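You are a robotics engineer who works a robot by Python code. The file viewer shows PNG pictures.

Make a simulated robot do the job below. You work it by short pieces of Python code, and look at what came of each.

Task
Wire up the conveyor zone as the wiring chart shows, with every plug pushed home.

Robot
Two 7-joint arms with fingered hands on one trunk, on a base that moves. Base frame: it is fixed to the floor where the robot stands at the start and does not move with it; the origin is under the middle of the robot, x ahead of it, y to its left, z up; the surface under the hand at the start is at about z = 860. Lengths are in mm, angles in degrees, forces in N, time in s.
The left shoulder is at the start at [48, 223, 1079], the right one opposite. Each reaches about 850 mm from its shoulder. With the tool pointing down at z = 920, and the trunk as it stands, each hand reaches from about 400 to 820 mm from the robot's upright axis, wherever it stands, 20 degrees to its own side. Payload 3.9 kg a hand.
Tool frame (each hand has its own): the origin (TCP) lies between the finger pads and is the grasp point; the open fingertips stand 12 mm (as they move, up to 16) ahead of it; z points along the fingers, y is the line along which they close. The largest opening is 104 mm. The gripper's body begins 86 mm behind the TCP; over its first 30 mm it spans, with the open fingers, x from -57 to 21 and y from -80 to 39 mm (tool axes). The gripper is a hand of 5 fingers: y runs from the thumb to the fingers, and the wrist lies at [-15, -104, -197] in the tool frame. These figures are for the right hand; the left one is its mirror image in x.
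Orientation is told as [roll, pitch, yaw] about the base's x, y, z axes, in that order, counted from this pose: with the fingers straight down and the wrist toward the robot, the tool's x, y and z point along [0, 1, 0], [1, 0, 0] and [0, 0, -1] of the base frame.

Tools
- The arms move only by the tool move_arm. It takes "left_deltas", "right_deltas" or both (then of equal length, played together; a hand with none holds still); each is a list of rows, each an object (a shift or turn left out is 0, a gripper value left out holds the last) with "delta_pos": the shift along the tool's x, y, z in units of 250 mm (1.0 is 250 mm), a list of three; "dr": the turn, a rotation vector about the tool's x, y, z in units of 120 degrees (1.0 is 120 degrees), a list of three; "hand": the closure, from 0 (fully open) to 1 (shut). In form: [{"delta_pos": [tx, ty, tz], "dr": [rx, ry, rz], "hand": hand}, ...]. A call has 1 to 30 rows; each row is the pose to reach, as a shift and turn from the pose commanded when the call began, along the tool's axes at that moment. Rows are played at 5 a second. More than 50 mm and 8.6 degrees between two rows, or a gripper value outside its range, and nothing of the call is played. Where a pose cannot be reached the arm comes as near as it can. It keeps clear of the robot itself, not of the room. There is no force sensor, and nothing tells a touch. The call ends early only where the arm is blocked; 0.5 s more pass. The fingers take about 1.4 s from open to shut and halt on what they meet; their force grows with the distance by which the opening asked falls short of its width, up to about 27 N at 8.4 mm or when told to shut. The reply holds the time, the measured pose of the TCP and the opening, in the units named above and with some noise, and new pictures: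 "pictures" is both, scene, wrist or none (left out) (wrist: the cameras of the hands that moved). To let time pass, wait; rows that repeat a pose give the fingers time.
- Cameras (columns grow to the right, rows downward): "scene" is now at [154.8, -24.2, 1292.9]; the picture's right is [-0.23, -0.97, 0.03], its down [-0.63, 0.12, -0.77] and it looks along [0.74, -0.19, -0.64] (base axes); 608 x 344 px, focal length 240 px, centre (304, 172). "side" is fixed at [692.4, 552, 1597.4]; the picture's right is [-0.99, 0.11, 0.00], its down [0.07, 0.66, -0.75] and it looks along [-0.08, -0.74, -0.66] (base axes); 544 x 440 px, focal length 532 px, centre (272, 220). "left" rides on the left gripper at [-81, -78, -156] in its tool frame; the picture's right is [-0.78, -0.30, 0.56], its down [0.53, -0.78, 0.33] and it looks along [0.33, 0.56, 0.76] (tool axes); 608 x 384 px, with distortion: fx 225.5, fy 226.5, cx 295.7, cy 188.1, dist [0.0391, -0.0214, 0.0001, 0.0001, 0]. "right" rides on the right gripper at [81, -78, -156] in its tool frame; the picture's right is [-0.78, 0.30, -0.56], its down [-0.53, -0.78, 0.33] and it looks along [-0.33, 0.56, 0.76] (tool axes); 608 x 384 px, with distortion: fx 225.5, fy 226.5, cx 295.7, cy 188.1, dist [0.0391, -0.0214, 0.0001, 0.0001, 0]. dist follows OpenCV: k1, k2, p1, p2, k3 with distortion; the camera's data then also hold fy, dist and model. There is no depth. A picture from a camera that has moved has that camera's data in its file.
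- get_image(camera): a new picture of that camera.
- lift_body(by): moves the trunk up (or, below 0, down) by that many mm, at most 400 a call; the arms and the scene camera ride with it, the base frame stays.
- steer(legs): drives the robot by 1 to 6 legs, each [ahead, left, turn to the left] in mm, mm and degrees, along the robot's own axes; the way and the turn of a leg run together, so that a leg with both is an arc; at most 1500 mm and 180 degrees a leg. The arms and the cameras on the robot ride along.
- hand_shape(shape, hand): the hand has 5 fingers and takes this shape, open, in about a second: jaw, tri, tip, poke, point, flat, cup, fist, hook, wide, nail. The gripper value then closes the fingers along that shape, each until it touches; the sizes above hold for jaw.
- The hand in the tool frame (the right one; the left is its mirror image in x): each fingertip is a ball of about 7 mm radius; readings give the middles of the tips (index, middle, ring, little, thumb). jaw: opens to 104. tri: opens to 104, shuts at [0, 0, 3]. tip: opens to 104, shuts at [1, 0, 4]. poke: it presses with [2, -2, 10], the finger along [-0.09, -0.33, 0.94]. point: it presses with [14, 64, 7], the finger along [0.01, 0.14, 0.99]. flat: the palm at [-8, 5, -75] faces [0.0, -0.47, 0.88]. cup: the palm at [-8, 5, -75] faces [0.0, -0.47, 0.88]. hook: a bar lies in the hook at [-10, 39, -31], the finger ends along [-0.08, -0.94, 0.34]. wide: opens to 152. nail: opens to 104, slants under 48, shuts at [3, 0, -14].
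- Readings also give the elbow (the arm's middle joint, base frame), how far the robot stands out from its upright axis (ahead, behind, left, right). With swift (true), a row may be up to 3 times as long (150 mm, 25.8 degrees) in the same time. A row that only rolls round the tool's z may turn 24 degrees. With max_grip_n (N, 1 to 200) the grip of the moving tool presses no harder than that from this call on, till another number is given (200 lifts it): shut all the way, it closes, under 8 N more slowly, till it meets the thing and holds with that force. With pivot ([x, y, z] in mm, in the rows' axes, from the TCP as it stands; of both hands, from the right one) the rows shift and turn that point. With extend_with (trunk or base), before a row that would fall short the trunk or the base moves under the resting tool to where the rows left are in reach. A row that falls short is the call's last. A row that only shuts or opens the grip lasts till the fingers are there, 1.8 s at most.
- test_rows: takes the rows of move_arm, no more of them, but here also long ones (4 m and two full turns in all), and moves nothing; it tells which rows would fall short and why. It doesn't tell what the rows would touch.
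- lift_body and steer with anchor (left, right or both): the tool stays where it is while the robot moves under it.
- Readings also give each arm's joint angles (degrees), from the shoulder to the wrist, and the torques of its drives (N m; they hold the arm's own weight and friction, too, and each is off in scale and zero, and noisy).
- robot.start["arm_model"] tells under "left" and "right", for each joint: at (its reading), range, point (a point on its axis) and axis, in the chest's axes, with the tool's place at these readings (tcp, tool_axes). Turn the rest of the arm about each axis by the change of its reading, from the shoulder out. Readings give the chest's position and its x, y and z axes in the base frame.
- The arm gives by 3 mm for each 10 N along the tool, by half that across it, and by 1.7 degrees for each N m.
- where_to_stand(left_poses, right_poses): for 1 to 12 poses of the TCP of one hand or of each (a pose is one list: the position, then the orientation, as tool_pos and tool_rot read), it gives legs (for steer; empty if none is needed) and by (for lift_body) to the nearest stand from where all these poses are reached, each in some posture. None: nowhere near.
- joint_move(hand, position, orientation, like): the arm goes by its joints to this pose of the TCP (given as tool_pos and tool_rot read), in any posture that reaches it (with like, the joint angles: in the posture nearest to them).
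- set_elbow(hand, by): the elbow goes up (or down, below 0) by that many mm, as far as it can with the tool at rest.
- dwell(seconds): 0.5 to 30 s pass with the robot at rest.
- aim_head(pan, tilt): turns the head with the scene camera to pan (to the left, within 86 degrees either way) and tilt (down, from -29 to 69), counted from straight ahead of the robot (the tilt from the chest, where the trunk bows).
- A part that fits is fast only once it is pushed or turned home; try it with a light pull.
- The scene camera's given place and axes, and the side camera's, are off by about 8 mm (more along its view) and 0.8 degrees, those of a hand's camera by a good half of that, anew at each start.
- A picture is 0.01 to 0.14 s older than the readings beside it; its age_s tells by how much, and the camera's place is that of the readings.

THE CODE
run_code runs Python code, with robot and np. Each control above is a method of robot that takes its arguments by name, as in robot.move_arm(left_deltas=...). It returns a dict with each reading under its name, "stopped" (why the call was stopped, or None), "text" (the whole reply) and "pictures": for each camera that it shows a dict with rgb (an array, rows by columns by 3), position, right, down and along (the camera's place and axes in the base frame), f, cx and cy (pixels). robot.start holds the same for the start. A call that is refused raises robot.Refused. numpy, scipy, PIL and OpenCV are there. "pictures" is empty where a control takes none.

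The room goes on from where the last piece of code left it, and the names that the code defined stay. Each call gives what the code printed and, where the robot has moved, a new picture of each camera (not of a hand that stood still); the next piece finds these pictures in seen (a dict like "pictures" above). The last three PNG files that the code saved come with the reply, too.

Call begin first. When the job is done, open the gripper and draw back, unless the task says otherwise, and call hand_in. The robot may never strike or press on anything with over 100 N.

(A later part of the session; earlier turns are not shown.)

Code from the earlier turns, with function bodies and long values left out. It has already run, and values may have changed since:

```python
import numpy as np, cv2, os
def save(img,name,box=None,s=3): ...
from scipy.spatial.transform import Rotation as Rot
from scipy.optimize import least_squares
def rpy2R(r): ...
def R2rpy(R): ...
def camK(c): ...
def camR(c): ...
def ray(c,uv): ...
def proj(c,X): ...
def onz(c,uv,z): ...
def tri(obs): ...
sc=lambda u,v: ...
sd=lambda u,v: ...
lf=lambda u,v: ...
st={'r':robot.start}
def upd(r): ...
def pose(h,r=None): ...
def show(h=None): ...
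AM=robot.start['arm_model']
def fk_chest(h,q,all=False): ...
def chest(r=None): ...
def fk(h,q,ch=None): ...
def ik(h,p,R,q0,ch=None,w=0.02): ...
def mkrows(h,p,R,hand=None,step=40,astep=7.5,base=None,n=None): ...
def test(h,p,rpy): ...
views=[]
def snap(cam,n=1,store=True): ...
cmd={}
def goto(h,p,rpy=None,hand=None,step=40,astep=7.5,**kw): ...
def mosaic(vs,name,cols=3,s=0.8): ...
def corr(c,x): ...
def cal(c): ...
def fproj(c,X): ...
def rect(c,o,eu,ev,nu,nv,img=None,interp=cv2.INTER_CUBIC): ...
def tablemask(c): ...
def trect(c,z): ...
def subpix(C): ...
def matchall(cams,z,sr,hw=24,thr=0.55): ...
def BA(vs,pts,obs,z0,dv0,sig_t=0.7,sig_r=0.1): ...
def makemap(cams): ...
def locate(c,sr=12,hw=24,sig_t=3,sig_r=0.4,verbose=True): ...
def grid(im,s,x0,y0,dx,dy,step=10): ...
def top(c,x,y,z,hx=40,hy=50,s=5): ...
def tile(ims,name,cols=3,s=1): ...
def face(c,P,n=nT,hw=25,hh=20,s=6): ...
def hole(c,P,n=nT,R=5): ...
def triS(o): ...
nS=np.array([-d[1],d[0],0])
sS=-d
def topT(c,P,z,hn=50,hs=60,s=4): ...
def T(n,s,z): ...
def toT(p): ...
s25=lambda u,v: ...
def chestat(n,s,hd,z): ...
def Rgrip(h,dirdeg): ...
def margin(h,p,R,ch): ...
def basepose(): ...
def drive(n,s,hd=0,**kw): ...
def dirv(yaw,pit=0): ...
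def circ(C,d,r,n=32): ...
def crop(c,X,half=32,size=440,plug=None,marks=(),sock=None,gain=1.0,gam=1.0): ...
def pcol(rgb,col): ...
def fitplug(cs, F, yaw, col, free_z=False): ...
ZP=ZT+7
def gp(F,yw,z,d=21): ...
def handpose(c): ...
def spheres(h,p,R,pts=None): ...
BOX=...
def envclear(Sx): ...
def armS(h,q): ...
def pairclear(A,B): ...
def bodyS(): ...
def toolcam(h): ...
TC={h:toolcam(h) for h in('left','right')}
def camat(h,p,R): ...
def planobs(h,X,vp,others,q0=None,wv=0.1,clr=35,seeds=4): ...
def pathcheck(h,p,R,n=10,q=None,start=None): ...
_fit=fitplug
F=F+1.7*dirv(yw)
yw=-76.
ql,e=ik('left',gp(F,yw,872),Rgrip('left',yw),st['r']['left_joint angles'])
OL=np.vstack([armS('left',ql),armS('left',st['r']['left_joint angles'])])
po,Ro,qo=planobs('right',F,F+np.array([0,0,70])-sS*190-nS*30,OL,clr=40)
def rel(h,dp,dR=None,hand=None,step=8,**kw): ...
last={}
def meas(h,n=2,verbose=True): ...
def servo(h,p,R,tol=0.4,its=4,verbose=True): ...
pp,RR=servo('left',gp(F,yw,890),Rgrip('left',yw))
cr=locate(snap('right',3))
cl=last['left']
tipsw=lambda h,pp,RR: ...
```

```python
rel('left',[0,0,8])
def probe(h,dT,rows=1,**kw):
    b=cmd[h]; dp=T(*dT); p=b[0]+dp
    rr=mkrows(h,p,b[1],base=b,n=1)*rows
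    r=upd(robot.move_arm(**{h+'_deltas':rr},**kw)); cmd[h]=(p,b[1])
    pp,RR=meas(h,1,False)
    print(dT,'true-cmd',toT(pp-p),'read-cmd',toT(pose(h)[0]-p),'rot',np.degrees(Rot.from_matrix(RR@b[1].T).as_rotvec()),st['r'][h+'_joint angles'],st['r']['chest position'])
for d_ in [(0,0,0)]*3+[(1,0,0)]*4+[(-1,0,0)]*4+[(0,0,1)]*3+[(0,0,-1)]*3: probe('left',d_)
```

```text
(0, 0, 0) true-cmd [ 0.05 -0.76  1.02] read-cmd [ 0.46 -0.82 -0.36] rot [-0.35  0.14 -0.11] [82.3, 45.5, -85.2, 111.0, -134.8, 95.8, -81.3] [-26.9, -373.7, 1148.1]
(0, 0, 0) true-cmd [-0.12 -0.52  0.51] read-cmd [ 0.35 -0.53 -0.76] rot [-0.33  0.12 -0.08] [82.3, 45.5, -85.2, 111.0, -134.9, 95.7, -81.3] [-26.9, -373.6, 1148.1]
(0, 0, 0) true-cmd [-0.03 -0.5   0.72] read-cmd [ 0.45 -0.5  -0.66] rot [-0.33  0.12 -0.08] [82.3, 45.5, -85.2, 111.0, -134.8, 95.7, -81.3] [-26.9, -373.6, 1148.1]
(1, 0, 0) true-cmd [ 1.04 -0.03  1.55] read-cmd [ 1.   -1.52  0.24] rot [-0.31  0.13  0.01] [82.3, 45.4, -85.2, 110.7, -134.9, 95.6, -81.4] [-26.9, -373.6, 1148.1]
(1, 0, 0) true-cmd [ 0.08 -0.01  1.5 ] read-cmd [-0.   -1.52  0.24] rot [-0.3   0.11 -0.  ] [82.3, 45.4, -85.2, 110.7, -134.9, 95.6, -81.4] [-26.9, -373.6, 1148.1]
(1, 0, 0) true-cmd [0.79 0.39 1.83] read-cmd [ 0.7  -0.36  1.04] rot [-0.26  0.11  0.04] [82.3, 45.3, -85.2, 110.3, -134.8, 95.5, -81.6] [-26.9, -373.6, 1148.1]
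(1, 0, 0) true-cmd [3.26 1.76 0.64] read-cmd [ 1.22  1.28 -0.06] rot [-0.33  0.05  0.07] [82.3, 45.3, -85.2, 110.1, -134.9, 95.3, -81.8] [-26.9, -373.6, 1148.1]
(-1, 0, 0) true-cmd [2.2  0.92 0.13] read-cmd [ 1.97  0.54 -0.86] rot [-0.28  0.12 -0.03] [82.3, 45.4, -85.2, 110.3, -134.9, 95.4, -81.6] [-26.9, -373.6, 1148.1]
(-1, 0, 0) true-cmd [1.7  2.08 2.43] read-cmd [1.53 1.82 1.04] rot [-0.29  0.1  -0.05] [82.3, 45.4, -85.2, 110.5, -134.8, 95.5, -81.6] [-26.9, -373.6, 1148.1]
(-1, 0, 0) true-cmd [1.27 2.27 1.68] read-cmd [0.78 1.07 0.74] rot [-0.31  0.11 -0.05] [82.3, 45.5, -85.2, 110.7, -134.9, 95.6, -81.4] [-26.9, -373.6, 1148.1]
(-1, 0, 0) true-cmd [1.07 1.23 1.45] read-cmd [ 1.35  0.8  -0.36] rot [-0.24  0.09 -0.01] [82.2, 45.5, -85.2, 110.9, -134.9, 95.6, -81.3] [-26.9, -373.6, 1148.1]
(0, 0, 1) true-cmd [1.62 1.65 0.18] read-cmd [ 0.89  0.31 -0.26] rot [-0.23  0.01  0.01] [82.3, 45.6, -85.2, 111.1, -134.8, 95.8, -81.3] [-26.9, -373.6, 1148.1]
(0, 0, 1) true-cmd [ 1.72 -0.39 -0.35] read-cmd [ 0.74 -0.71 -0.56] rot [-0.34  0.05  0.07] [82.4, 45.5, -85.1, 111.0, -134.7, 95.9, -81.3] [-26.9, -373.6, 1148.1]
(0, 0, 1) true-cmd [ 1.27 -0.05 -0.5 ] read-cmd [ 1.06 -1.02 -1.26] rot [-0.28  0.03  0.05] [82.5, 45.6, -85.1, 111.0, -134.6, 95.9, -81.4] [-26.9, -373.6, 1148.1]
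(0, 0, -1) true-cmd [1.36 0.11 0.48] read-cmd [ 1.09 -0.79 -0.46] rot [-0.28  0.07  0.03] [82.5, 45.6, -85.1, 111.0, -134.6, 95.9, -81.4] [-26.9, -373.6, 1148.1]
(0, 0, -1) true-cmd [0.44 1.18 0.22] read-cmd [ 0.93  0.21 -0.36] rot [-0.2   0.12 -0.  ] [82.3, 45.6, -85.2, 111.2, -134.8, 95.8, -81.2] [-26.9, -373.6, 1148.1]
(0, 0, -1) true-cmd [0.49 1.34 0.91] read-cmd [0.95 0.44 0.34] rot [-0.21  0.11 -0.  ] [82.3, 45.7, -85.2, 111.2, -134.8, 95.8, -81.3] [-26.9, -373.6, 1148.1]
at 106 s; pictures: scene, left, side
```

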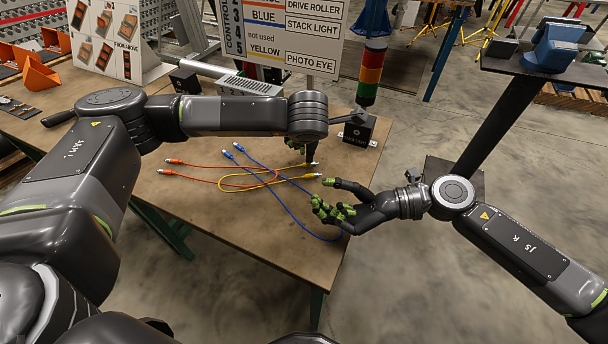

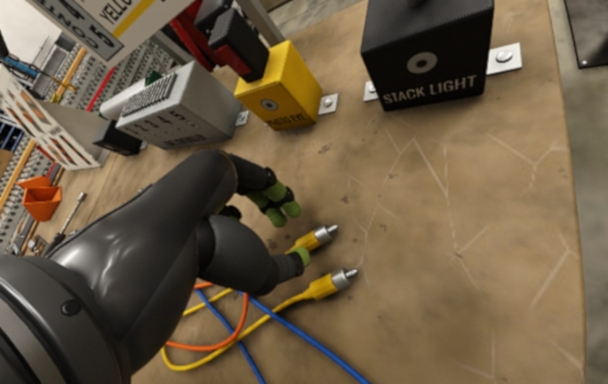

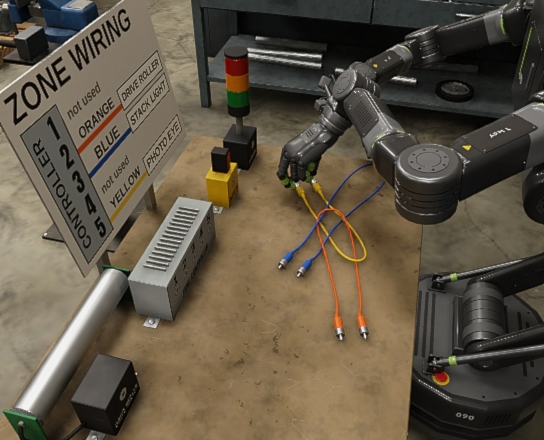

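```python
def probe(h,dT,n=1,rep=0):
    b=cmd[h]; dp=T(*dT); p=b[0]+dp
    rr=mkrows(h,p,b[1],base=b,n=n); rr=rr+[rr[-1]]*rep
    r=upd(robot.move_arm(**{h+'_deltas':rr})); cmd[h]=(p,b[1]); r1=pose(h)[0]
    pp,RR=meas(h,1,False)
    return np.r_[toT(pp-p),toT(r1-p),toT(pose(h)[0]-p)]
rel('left',[0,0,10])
for nm,n,rep,stp in [('1row',1,0,3),('10rows',10,0,3),('rep',1,8,3),('tiny',1,0,0.4)]:
    E=np.array([probe('left',(stp*k,0,0),n,rep) for k in (1,1,1,1,-1,-1,-1,-1)]); print(nm); print(E); print('sd',E.std(0),'step sd',np.sqrt((np.diff(E,axis=0)**2).mean(0)))
```

```text
1row
[[ 2.09  2.76  0.44  1.5   2.08 -0.06  1.48  1.85  0.04]
 [ 1.71  1.55  1.23  1.41  0.28 -0.46  1.35  0.15 -0.26]
 [ 0.67 -1.75  0.05  0.77 -1.19 -0.86  0.8  -0.97 -0.46]
 [ 1.28  0.18  0.13  1.3  -0.63 -0.86  1.24 -0.75 -0.66]
 [ 2.02  0.98  0.6   1.03  0.4  -0.06  1.22  0.47 -0.26]
 [ 0.16  1.09  0.68  0.49  0.47 -0.66  0.49  0.47 -0.86]
 [ 2.04  3.7   0.05  1.09  2.03 -1.06  1.15  2.16 -1.26]
 [ 1.09  1.96  0.87 -0.06  0.27  0.54  0.1   0.44  0.44]]
sd [0.67 1.54 0.4  0.49 1.06 0.5  0.45 1.03 0.49] step sd [1.2  1.95 0.69 0.63 1.33 0.76 0.61 1.28 0.73]
10rows
[[ 0.93  0.13  2.02  0.7  -0.36  1.34  0.64 -0.48  1.44]
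 [ 0.4  -0.37  1.88  0.36 -1.5   0.24  0.35 -1.18 -0.06]
 [ 1.26 -0.42  0.25  0.25  0.22 -0.66  0.15  0.18 -0.66]
 [ 1.92  1.88  1.34  1.13  0.38 -0.06  1.13  0.38  0.04]
 [-0.   -0.31  0.35  0.51 -1.93 -1.06  0.57 -1.8  -1.16]
 [ 1.02  0.27  1.79  1.22  0.21  0.54  1.06  0.36  0.44]
 [ 1.04  0.45  0.15  1.04 -0.98  0.34  1.   -0.88  0.24]
 [ 0.27 -0.31 -1.14  0.6  -1.19 -1.36  0.53 -1.   -1.46]]
sd [0.57 0.72 1.04 0.34 0.82 0.84 0.33 0.75 0.87] step sd [0.98 1.27 1.27 0.54 1.49 1.13 0.52 1.38 1.2 ]
rep
[[ 1.44  1.56  2.13  0.53  0.97  0.24  0.53  0.97  0.24]
 [ 1.18  0.71  0.68  0.81 -0.69 -0.46  0.81 -0.69 -0.46]
 [ 2.08  0.1   1.6   0.88  0.24  0.34  0.88  0.24  0.54]
 [ 2.    2.    0.08  0.88  0.5  -0.66  0.88  0.5  -0.66]
 [ 1.8   1.72  0.89  0.92  1.   -1.56  0.88  1.09 -1.66]
 [ 1.74  2.26  1.94  1.1   0.27  0.44  1.06  0.36  0.44]
 [ 1.79  0.47 -0.14  1.73  0.03 -1.36  1.73  0.03 -1.36]
 [ 1.22  0.05  2.02  1.1  -0.26  0.04  1.1  -0.26  0.04]]
sd [0.32 0.82 0.84 0.33 0.54 0.72 0.33 0.56 0.77] step sd [0.42 1.1  1.51 0.36 0.81 1.32 0.37 0.82 1.39]
tiny
[[ 0.8   0.02  2.03  0.7  -0.26  0.04  0.7  -0.26  0.04]
 [ 0.65  0.85  0.57  0.96 -0.01 -0.06  0.9  -0.14  0.04]
 [ 0.27  0.8   0.75  0.5  -0.14  0.04  0.5  -0.14  0.04]
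 [-0.06  0.82  0.7   0.1  -0.14  0.04  0.1  -0.14  0.04]
 [ 0.8   0.64  1.65  0.95 -0.5   1.64  1.07 -0.25  1.24]
 [ 1.21  0.75  1.81  1.44 -0.15  1.24  1.44 -0.15  1.24]
 [ 2.06  0.68 -0.44  0.64 -0.38 -0.66  0.61 -0.29 -0.76]
 [ 2.61  0.79 -0.78  0.97 -0.2  -0.76  1.07 -0.16 -0.76]]
sd [0.84 0.25 0.96 0.37 0.15 0.79 0.39 0.06 0.71] step sd [0.56 0.33 1.09 0.55 0.25 0.95 0.58 0.1  0.88]
at 164 s; pictures: scene, left, side
```

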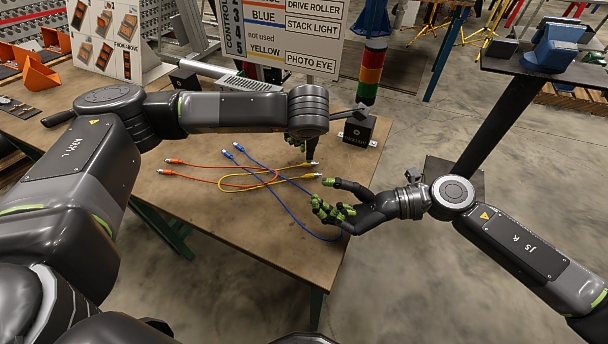

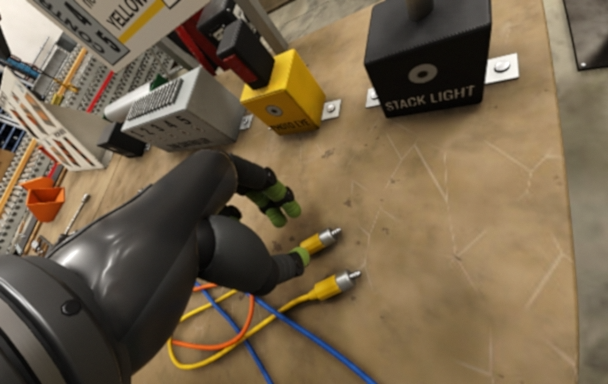

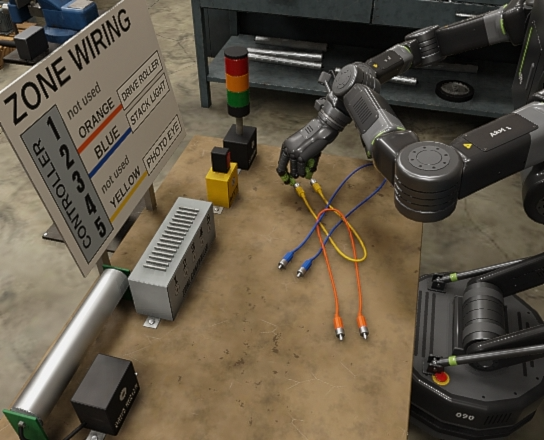

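```python
def approach(h,p,R,verbose=True):
    # move so that the true pose is p,R, using the mean offset between command and truth
    goto(h,p-OFF[h],R,step=8)
    pp,RR=meas(h,verbose=False); print('  at errT',toT(pp-p),'rot',np.degrees(Rot.from_matrix(RR@R.T).as_rotvec())); return pp,RR
OFF={'left':T(1.2,0.8,0.8),'right':np.zeros(3)}
pp,RR=approach('left',gp(F,yw,880),Rgrip('left',yw))
pp,RR=approach('left',gp(F,yw,872.3),Rgrip('left',yw))
cr=locate(snap('right',3)); cl=last['left']
ims=[crop(c,F-15*dirv(yw)+[0,0,5],half=35,size=500,plug=(F,dirv(yw)),marks=tipsw('left',pp,RR)) for c in (cl,cr)]
tile(ims,'a.png',2)
```

```text
at errT [ 1.3  -0.93  0.15] rot [-0.05  0.16 -0.2 ]
  at errT [0.83 0.3  0.5 ] rot [ 0.03  0.21 -0.12]
locate right 37 med 0.23 rot [-0.02  0.04  0.19] t [-0.71  2.26  0.61]
at 167 s; pictures: scene, left, side, a.png
```

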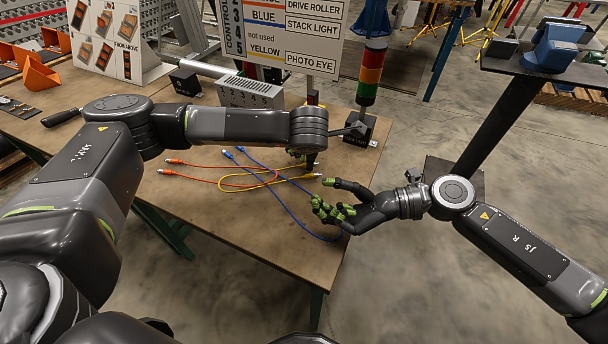

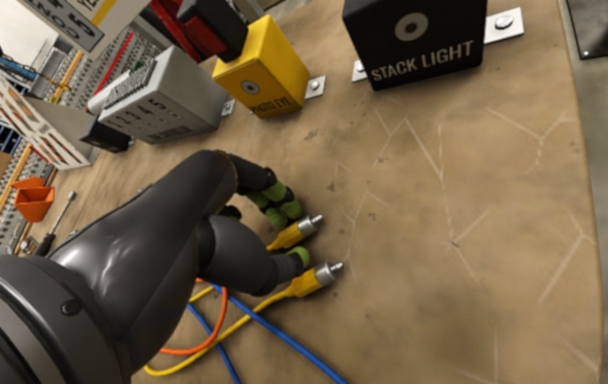

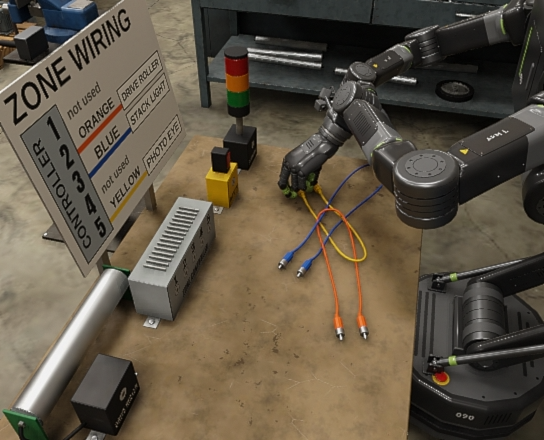

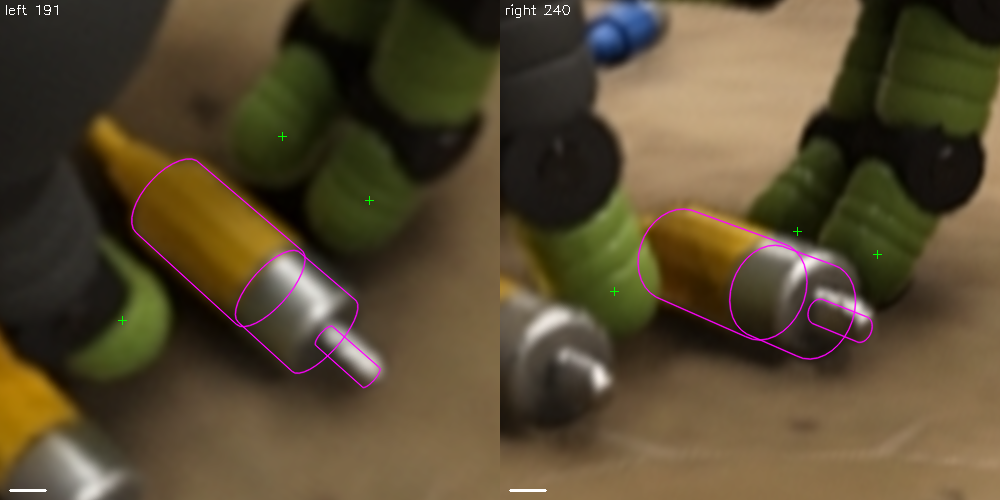

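```python
def grip(h,val,n=None,rows=3):
    kw={} if n is None else {'max_grip_n':n}
    r=upd(robot.move_arm(**{h+'_deltas':[{'hand':val}]*rows},**kw)); print(h,'width',r[h+'_width'],np.array(r[h+'_fingertips'])[[0,1,4]].tolist()); return r
ims=[]
def look(h,o,X=None,plug=None,half=30):
    pp,RR=meas(h,3,False); co=locate(snap(o,3),verbose=False); last[o]=co
    X=pp+RR@np.array([10*(1 if h=='right' else -1),0,3]) if X is None else X
    return [crop(c,X,half=half,size=440,plug=plug,marks=tipsw(h,pp,RR)) for c in (last[h],co)]
grip('left',1,6,4); ims+=look('left','right')
grip('left',1,200,3); ims+=look('left','right')
rel('left',[0,0,25],step=5); grip('left',1,rows=1); ims+=look('left','right')
tile(ims[0::2]+ims[1::2],'a.png',3)
```

```text
left width 10.7 [[-8.8, 11.1, 4.1], [8.0, 11.4, 4.2], [0.3, -14.6, 3.3]]
left width 7.3 [[-7.3, 10.8, 3.3], [6.5, 10.3, 3.6], [-0.9, -11.9, 2.3]]
left width 6.3 [[-9.1, 10.1, 3.8], [9.1, 9.8, 3.6], [-2.3, -10.9, 2.2]]
at 174 s; pictures: scene, left, side, a.png
```

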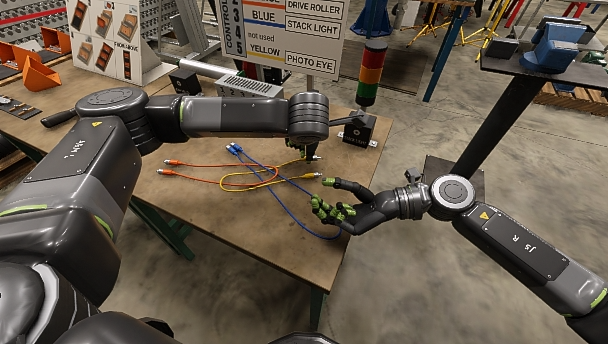

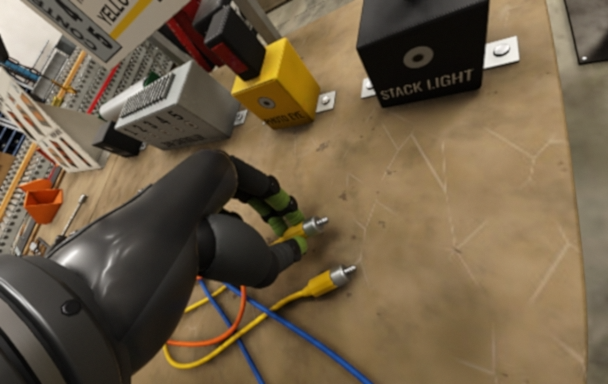

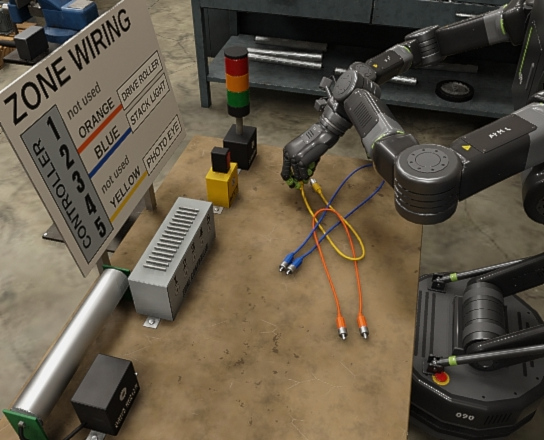

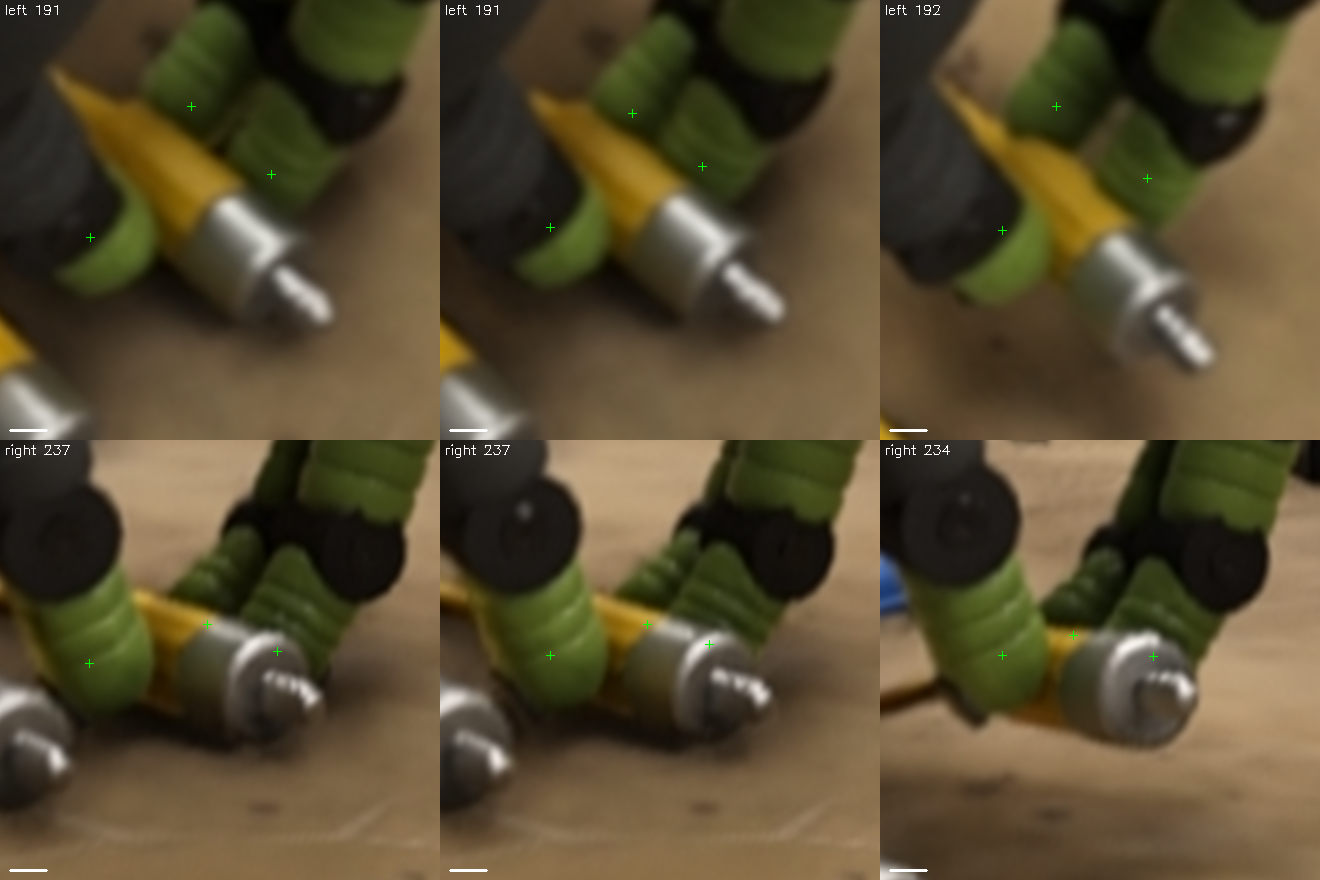

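```python
def cropuv(c,X,half,size,px):
    dist=np.linalg.norm(np.array(X)-c['position']); al=(np.array(X)-c['position'])/dist
    rt=np.cross(al,[0,0,1.]); rt/=np.linalg.norm(rt); dn=np.cross(al,rt); s=size/2/half
    return fproj(c,np.array(X)+rt*(px[0]/s-half)+dn*(px[1]/s-half))
pp,RR=handpose(last['left']); Xc=pp+RR@np.array([-10,0,3])
tipX,e=tri([(last['left'],cropuv(last['left'],Xc,30,440,(1201-880,352))),(last['right'],cropuv(last['right'],Xc,30,440,(1180-880,692-440)))]); print(RR.T@(tipX-pp),e)
fX,e=tri([(last['left'],cropuv(last['left'],Xc,30,440,(1156-880,308))),(last['right'],cropuv(last['right'],Xc,30,440,(1150-880,692-440)))]); print(RR.T@(fX-pp),e)
d=(tipX-fX)/np.linalg.norm(tipX-fX); print(RR.T@d, np.linalg.norm(tipX-fX))
cs=cal(snap('side',3)); cc=cal(snap('scene',3))
tile([crop(c,Xc,half=45,size=600,plug=(fX,d)) for c in (last['left'],last['right'],cs,cc)],'a.png',2)
r=robot.get_image(camera='right'); save(r['pictures']['right']['rgb'][::-1,::-1],'b.png',(300,150,608,384),4)
```

```text
[-33.79  -5.75   2.39] [array([-0.1,  0.3]), array([-0.5, -0.1])]
[-24.74  -3.75   4.35] [array([ 0.1, -0.4]), array([0.6, 0.1])]
[-0.96 -0.21 -0.21] 9.472505579817806
at 179 s; pictures: a.png, b.png
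```

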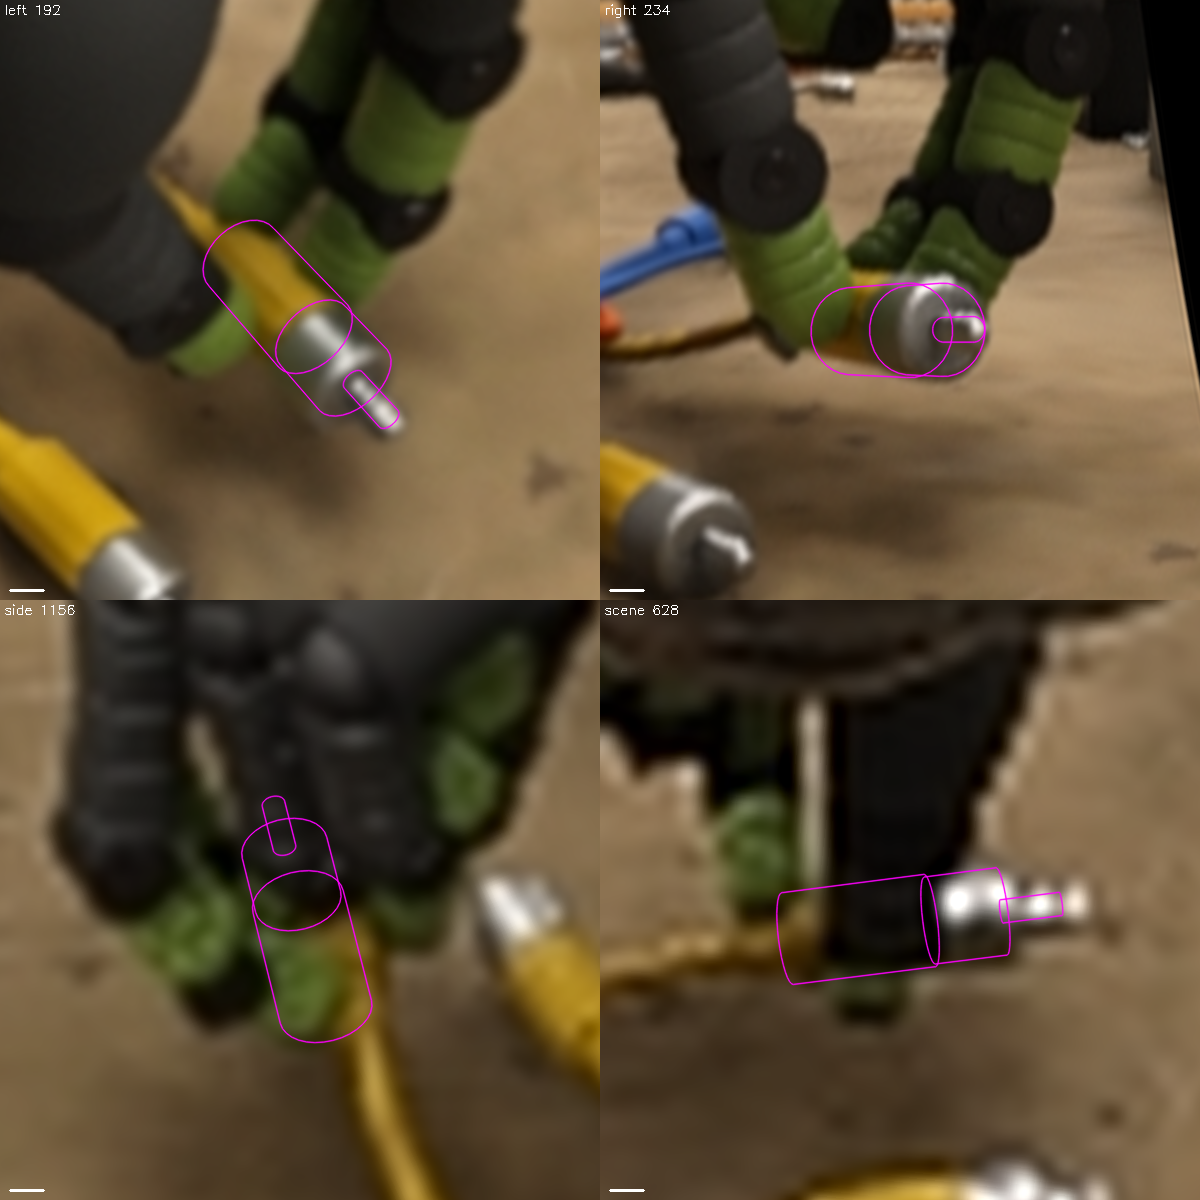

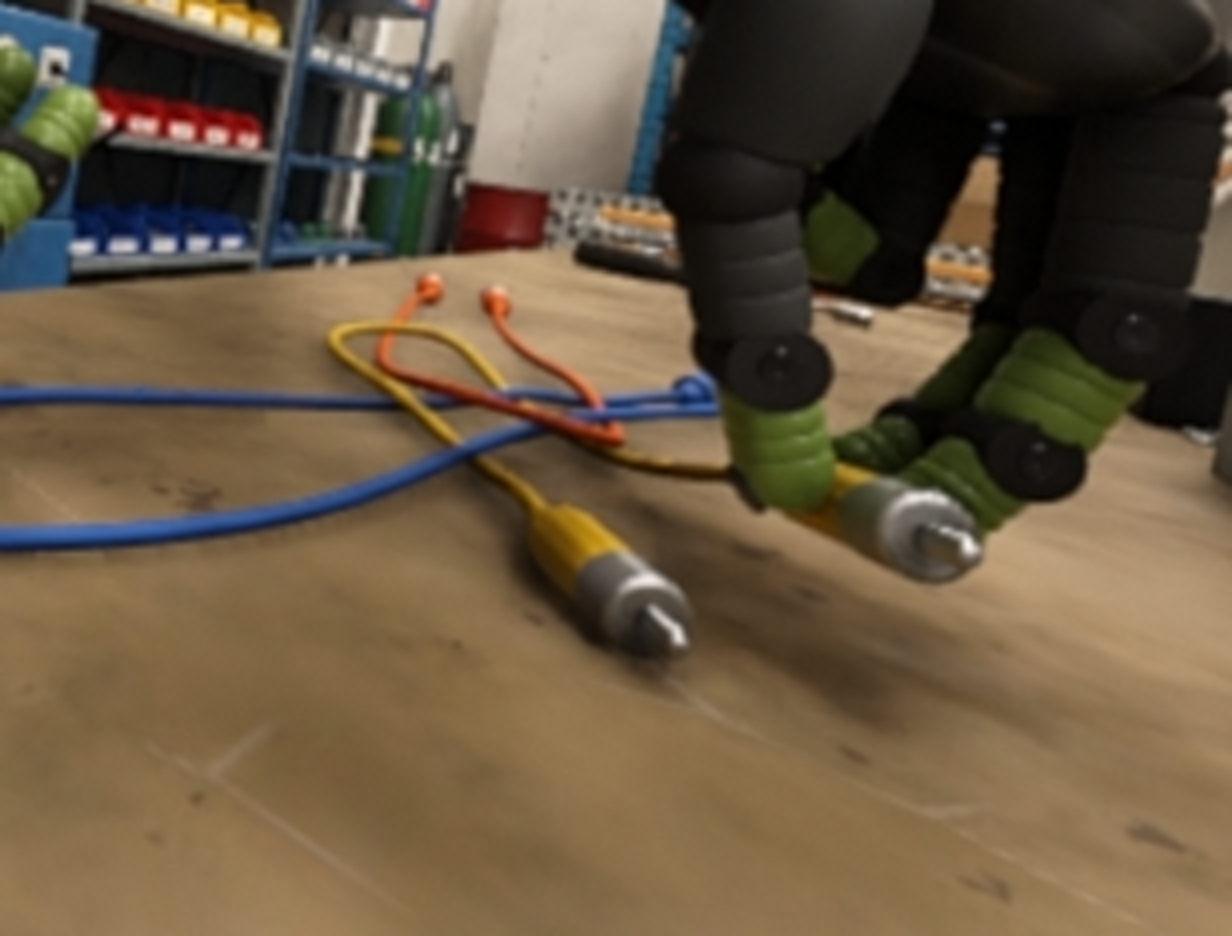

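```python
rel('left',[0,0,-23],step=5); grip('left',0.76,rows=3)
rel('left',[0,0,20],step=8)
pp,RR=meas('left',3); cl=last['left']; cr=locate(snap('right',3))
def fitp(cs,F,yw,col):
    F,yw=_fit(cs,F-1.7*dirv(yw),yw,col); return F+1.7*dirv(yw),yw
F,yw=fitp([cl,cr],F+3*dirv(yw),yw-5,'y'); print(F,yw)
tile([crop(c,F-15*dirv(yw),half=35,size=500,plug=(F,dirv(yw))) for c in (cl,cr)]+[top(cl,F[0],F[1]+10,ZP,50,50)],'a.png',3)
```

```text
left width 26.2 [[-9.3, 18.4, 4.0], [8.8, 19.8, 4.4], [0.0, -21.4, 2.5]]
locate left 35 med 0.19 rot [-0.05 -0.12 -0.01] t [0.95 0.35 0.49]
locate right 35 med 0.19 rot [-0.01  0.08  0.23] t [-0.39  2.17  0.61]
[ 538.02 -374.54  867.8 ] -80.66468799410329
at 184 s; pictures: scene, left, side, a.png
```

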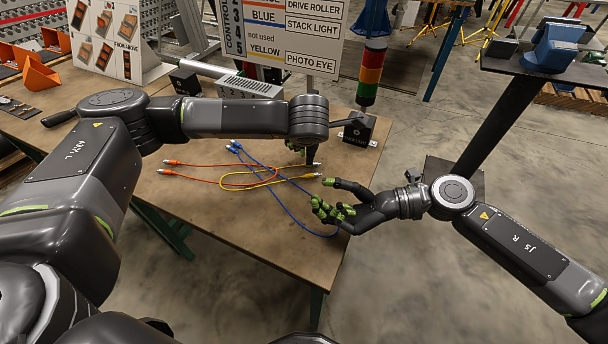

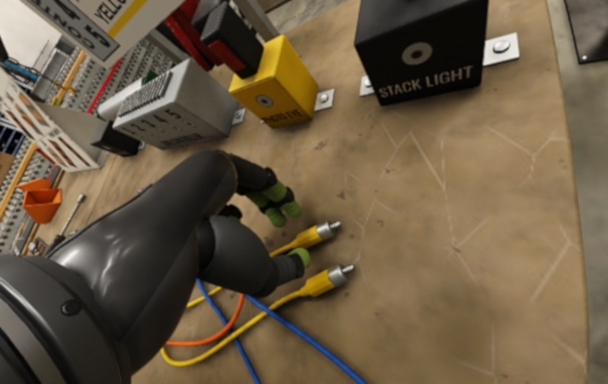

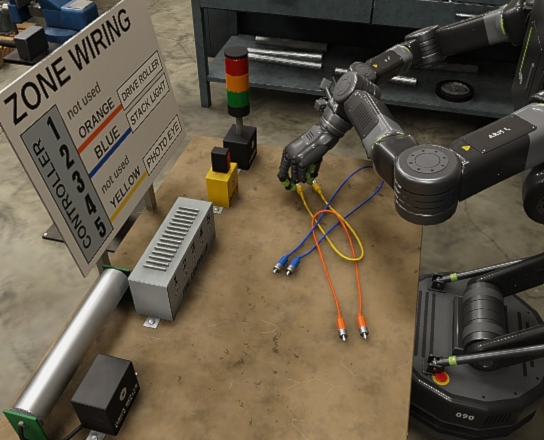

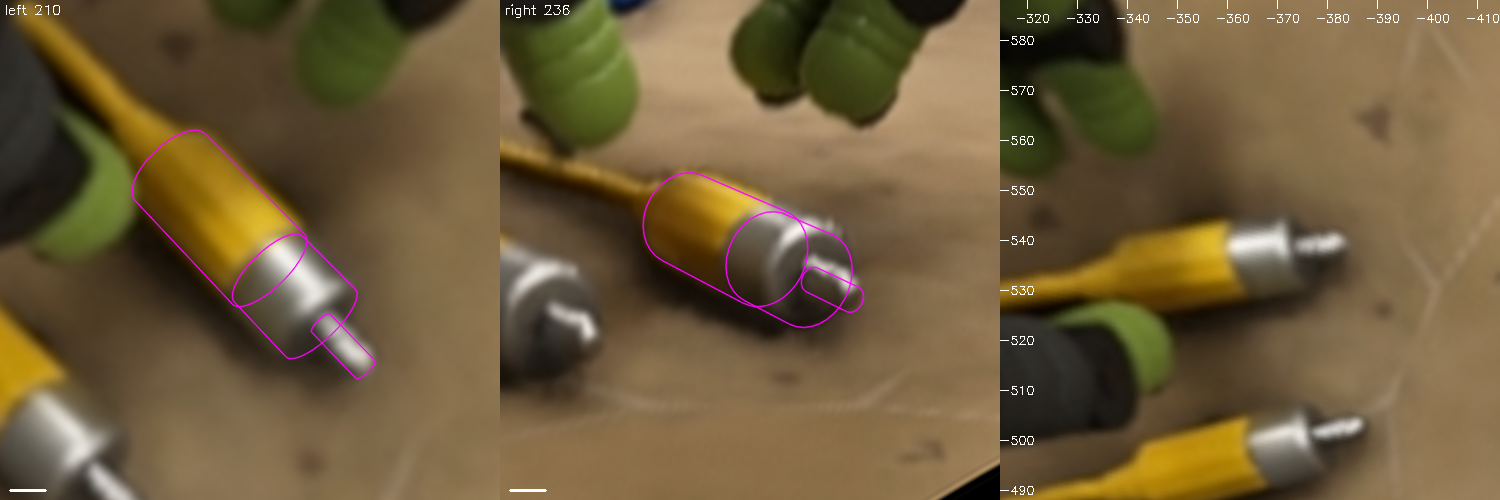

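```python
yw=-81.5
pp,RR=approach('left',gp(F,yw,880,19.5),Rgrip('left',yw))
pp,RR=approach('left',gp(F,yw,870,19.5),Rgrip('left',yw))
ims=[]
grip('left',1,6,4); ims+=look('left','right')
grip('left',1,12,3); ims+=look('left','right')
rel('left',[0,0,22],step=4); grip('left',1,rows=1); ims+=look('left','right')
upd(robot.dwell(seconds=4)); grip('left',1,rows=1); ims+=look('left','right')
tile(ims[0::2]+ims[1::2],'a.png',4)
```

```text
at errT [ 0.52  1.   -0.  ] rot [-0.02  0.13  0.09]
  at errT [-1.34  0.56  3.5 ] rot [-0.26  0.06  0.09]
left width 9.3 [[-9.5, 12.8, 3.8], [7.2, 9.7, 3.2], [-0.4, -14.3, 2.3]]
left width 10.4 [[-8.5, 10.1, 2.5], [8.6, 9.7, 3.7], [-0.4, -14.3, 2.3]]
left width 0.1 [[-8.7, 4.6, 3.8], [9.7, 3.0, 4.3], [-1.4, -2.3, 2.0]]
left width 0.1 [[-8.7, 4.6, 3.8], [9.7, 3.0, 4.3], [-1.4, -2.3, 2.0]]
at 199 s; pictures: scene, left, side, a.png
```

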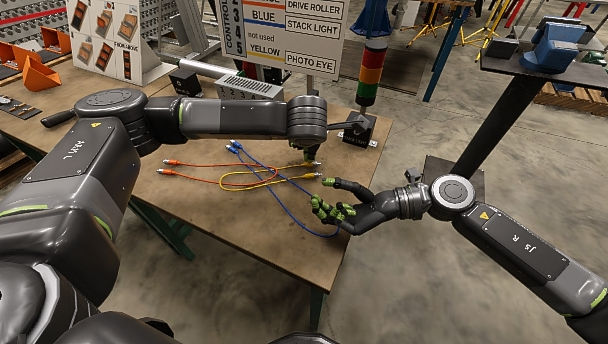

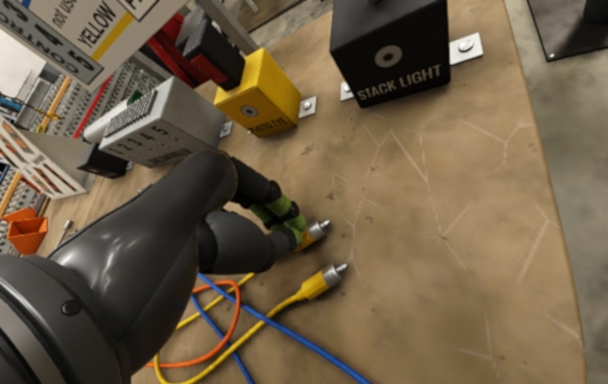

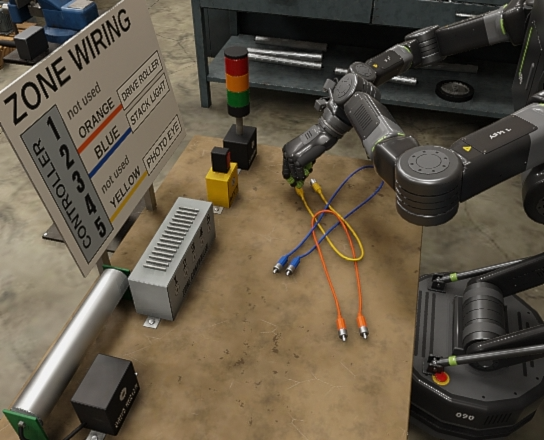

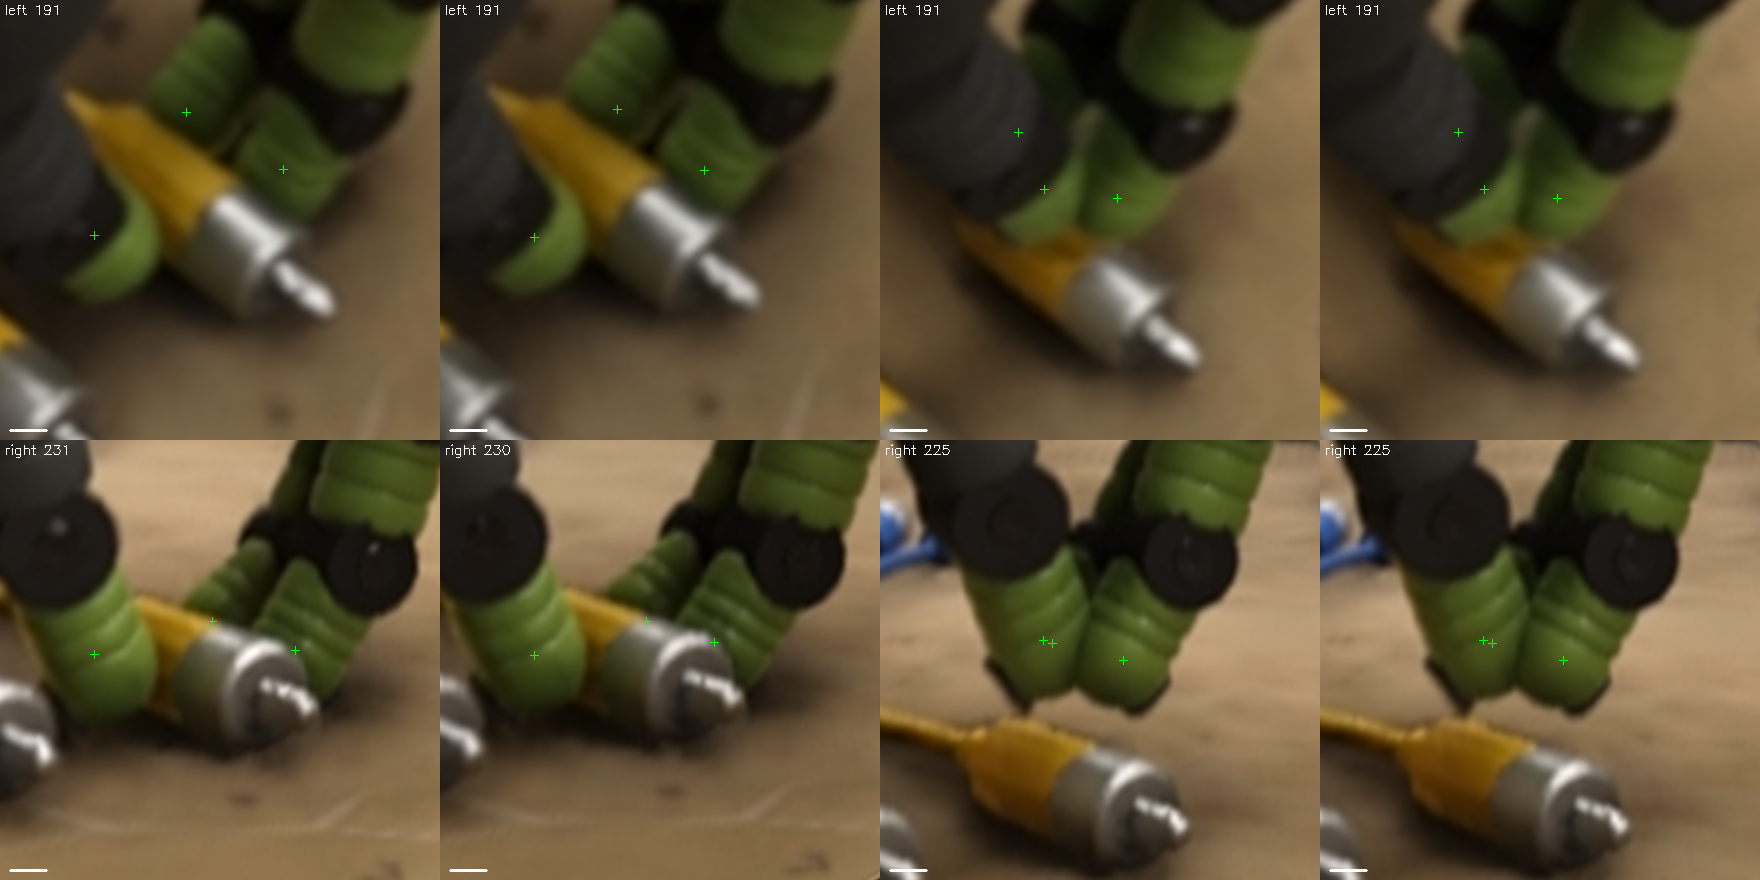

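```python
rel('left',[0,0,25],step=10)
r=upd(robot.hand_shape(shape='nail',hand='left')); print(r['left_fingertips'])
ims=[]
for c_ in (0.55,0.7,0.78,0.86,0.93,1.0):
    grip('left',c_,200,2); pp,RR=pose('left'); co=cal(snap('right',2)); cl=cal(snap('left',2))
    print('   ',st['r']['left_fingertips'])
    ims+=[crop(c,pp+RR@np.array([0,0,-15]),half=45,size=400,marks=tipsw('left',pp,RR)+[pp],gain=1.3,gam=0.8) for c in (co,cl)]
tile(ims[0:6:2]+ims[6::2],'a.png',3); tile(ims[1::2],'b.png',3)
```

```text
[[-0.6, 55.7, 2.9], [8.8, -6.6, -43.4], [25.1, -7.5, -56.5], [35.8, -7.6, -64.0], [0.3, -52.9, 2.6]]
left width 45.9 [[-1.6, 29.4, -14.0], [7.8, -3.9, -46.6], [-1.0, -30.0, -15.2]]
    [[-1.6, 29.4, -14.0], [7.8, -3.9, -46.6], [25.2, -6.9, -55.2], [35.7, -7.9, -61.9], [-1.0, -30.0, -15.2]]
left width 31.8 [[-1.4, 23.5, -13.5], [7.8, -3.9, -46.6], [-1.5, -24.3, -14.7]]
    [[-1.4, 23.5, -13.5], [7.8, -3.9, -46.6], [25.2, -6.9, -55.2], [35.7, -7.9, -61.9], [-1.5, -24.3, -14.7]]
left width 22.5 [[-1.3, 18.3, -13.7], [7.8, -3.9, -46.6], [-1.8, -18.6, -15.4]]
    [[-1.3, 18.3, -13.7], [7.8, -3.9, -46.6], [24.6, -6.8, -56.2], [35.7, -7.9, -61.9], [-1.8, -18.6, -15.4]]
left width 14.6 [[-2.7, 14.2, -14.7], [7.8, -3.9, -46.6], [-2.9, -15.4, -15.1]]
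    [[-2.7, 14.2, -14.7], [7.8, -3.9, -46.6], [24.6, -6.8, -56.2], [35.7, -7.9, -61.9], [-2.9, -15.4, -15.1]]
left width 7.9 [[-3.3, 11.6, -14.2], [7.8, -3.9, -46.6], [-2.8, -12.2, -14.7]]
    [[-3.3, 11.6, -14.2], [7.8, -3.9, -46.6], [24.6, -6.8, -56.2], [35.7, -7.9, -61.9], [-2.8, -12.2, -14.7]]
left width 0.0 [[-4.7, 3.8, -14.2], [9.1, -3.7, -50.9], [-1.9, -5.2, -17.0]]
    [[-4.7, 3.8, -14.2], [9.1, -3.7, -50.9], [25.0, -7.3, -58.5], [36.3, -8.2, -64.5], [-1.9, -5.2, -17.0]]
at 208 s; pictures: scene, left, side, a.png, b.png
```

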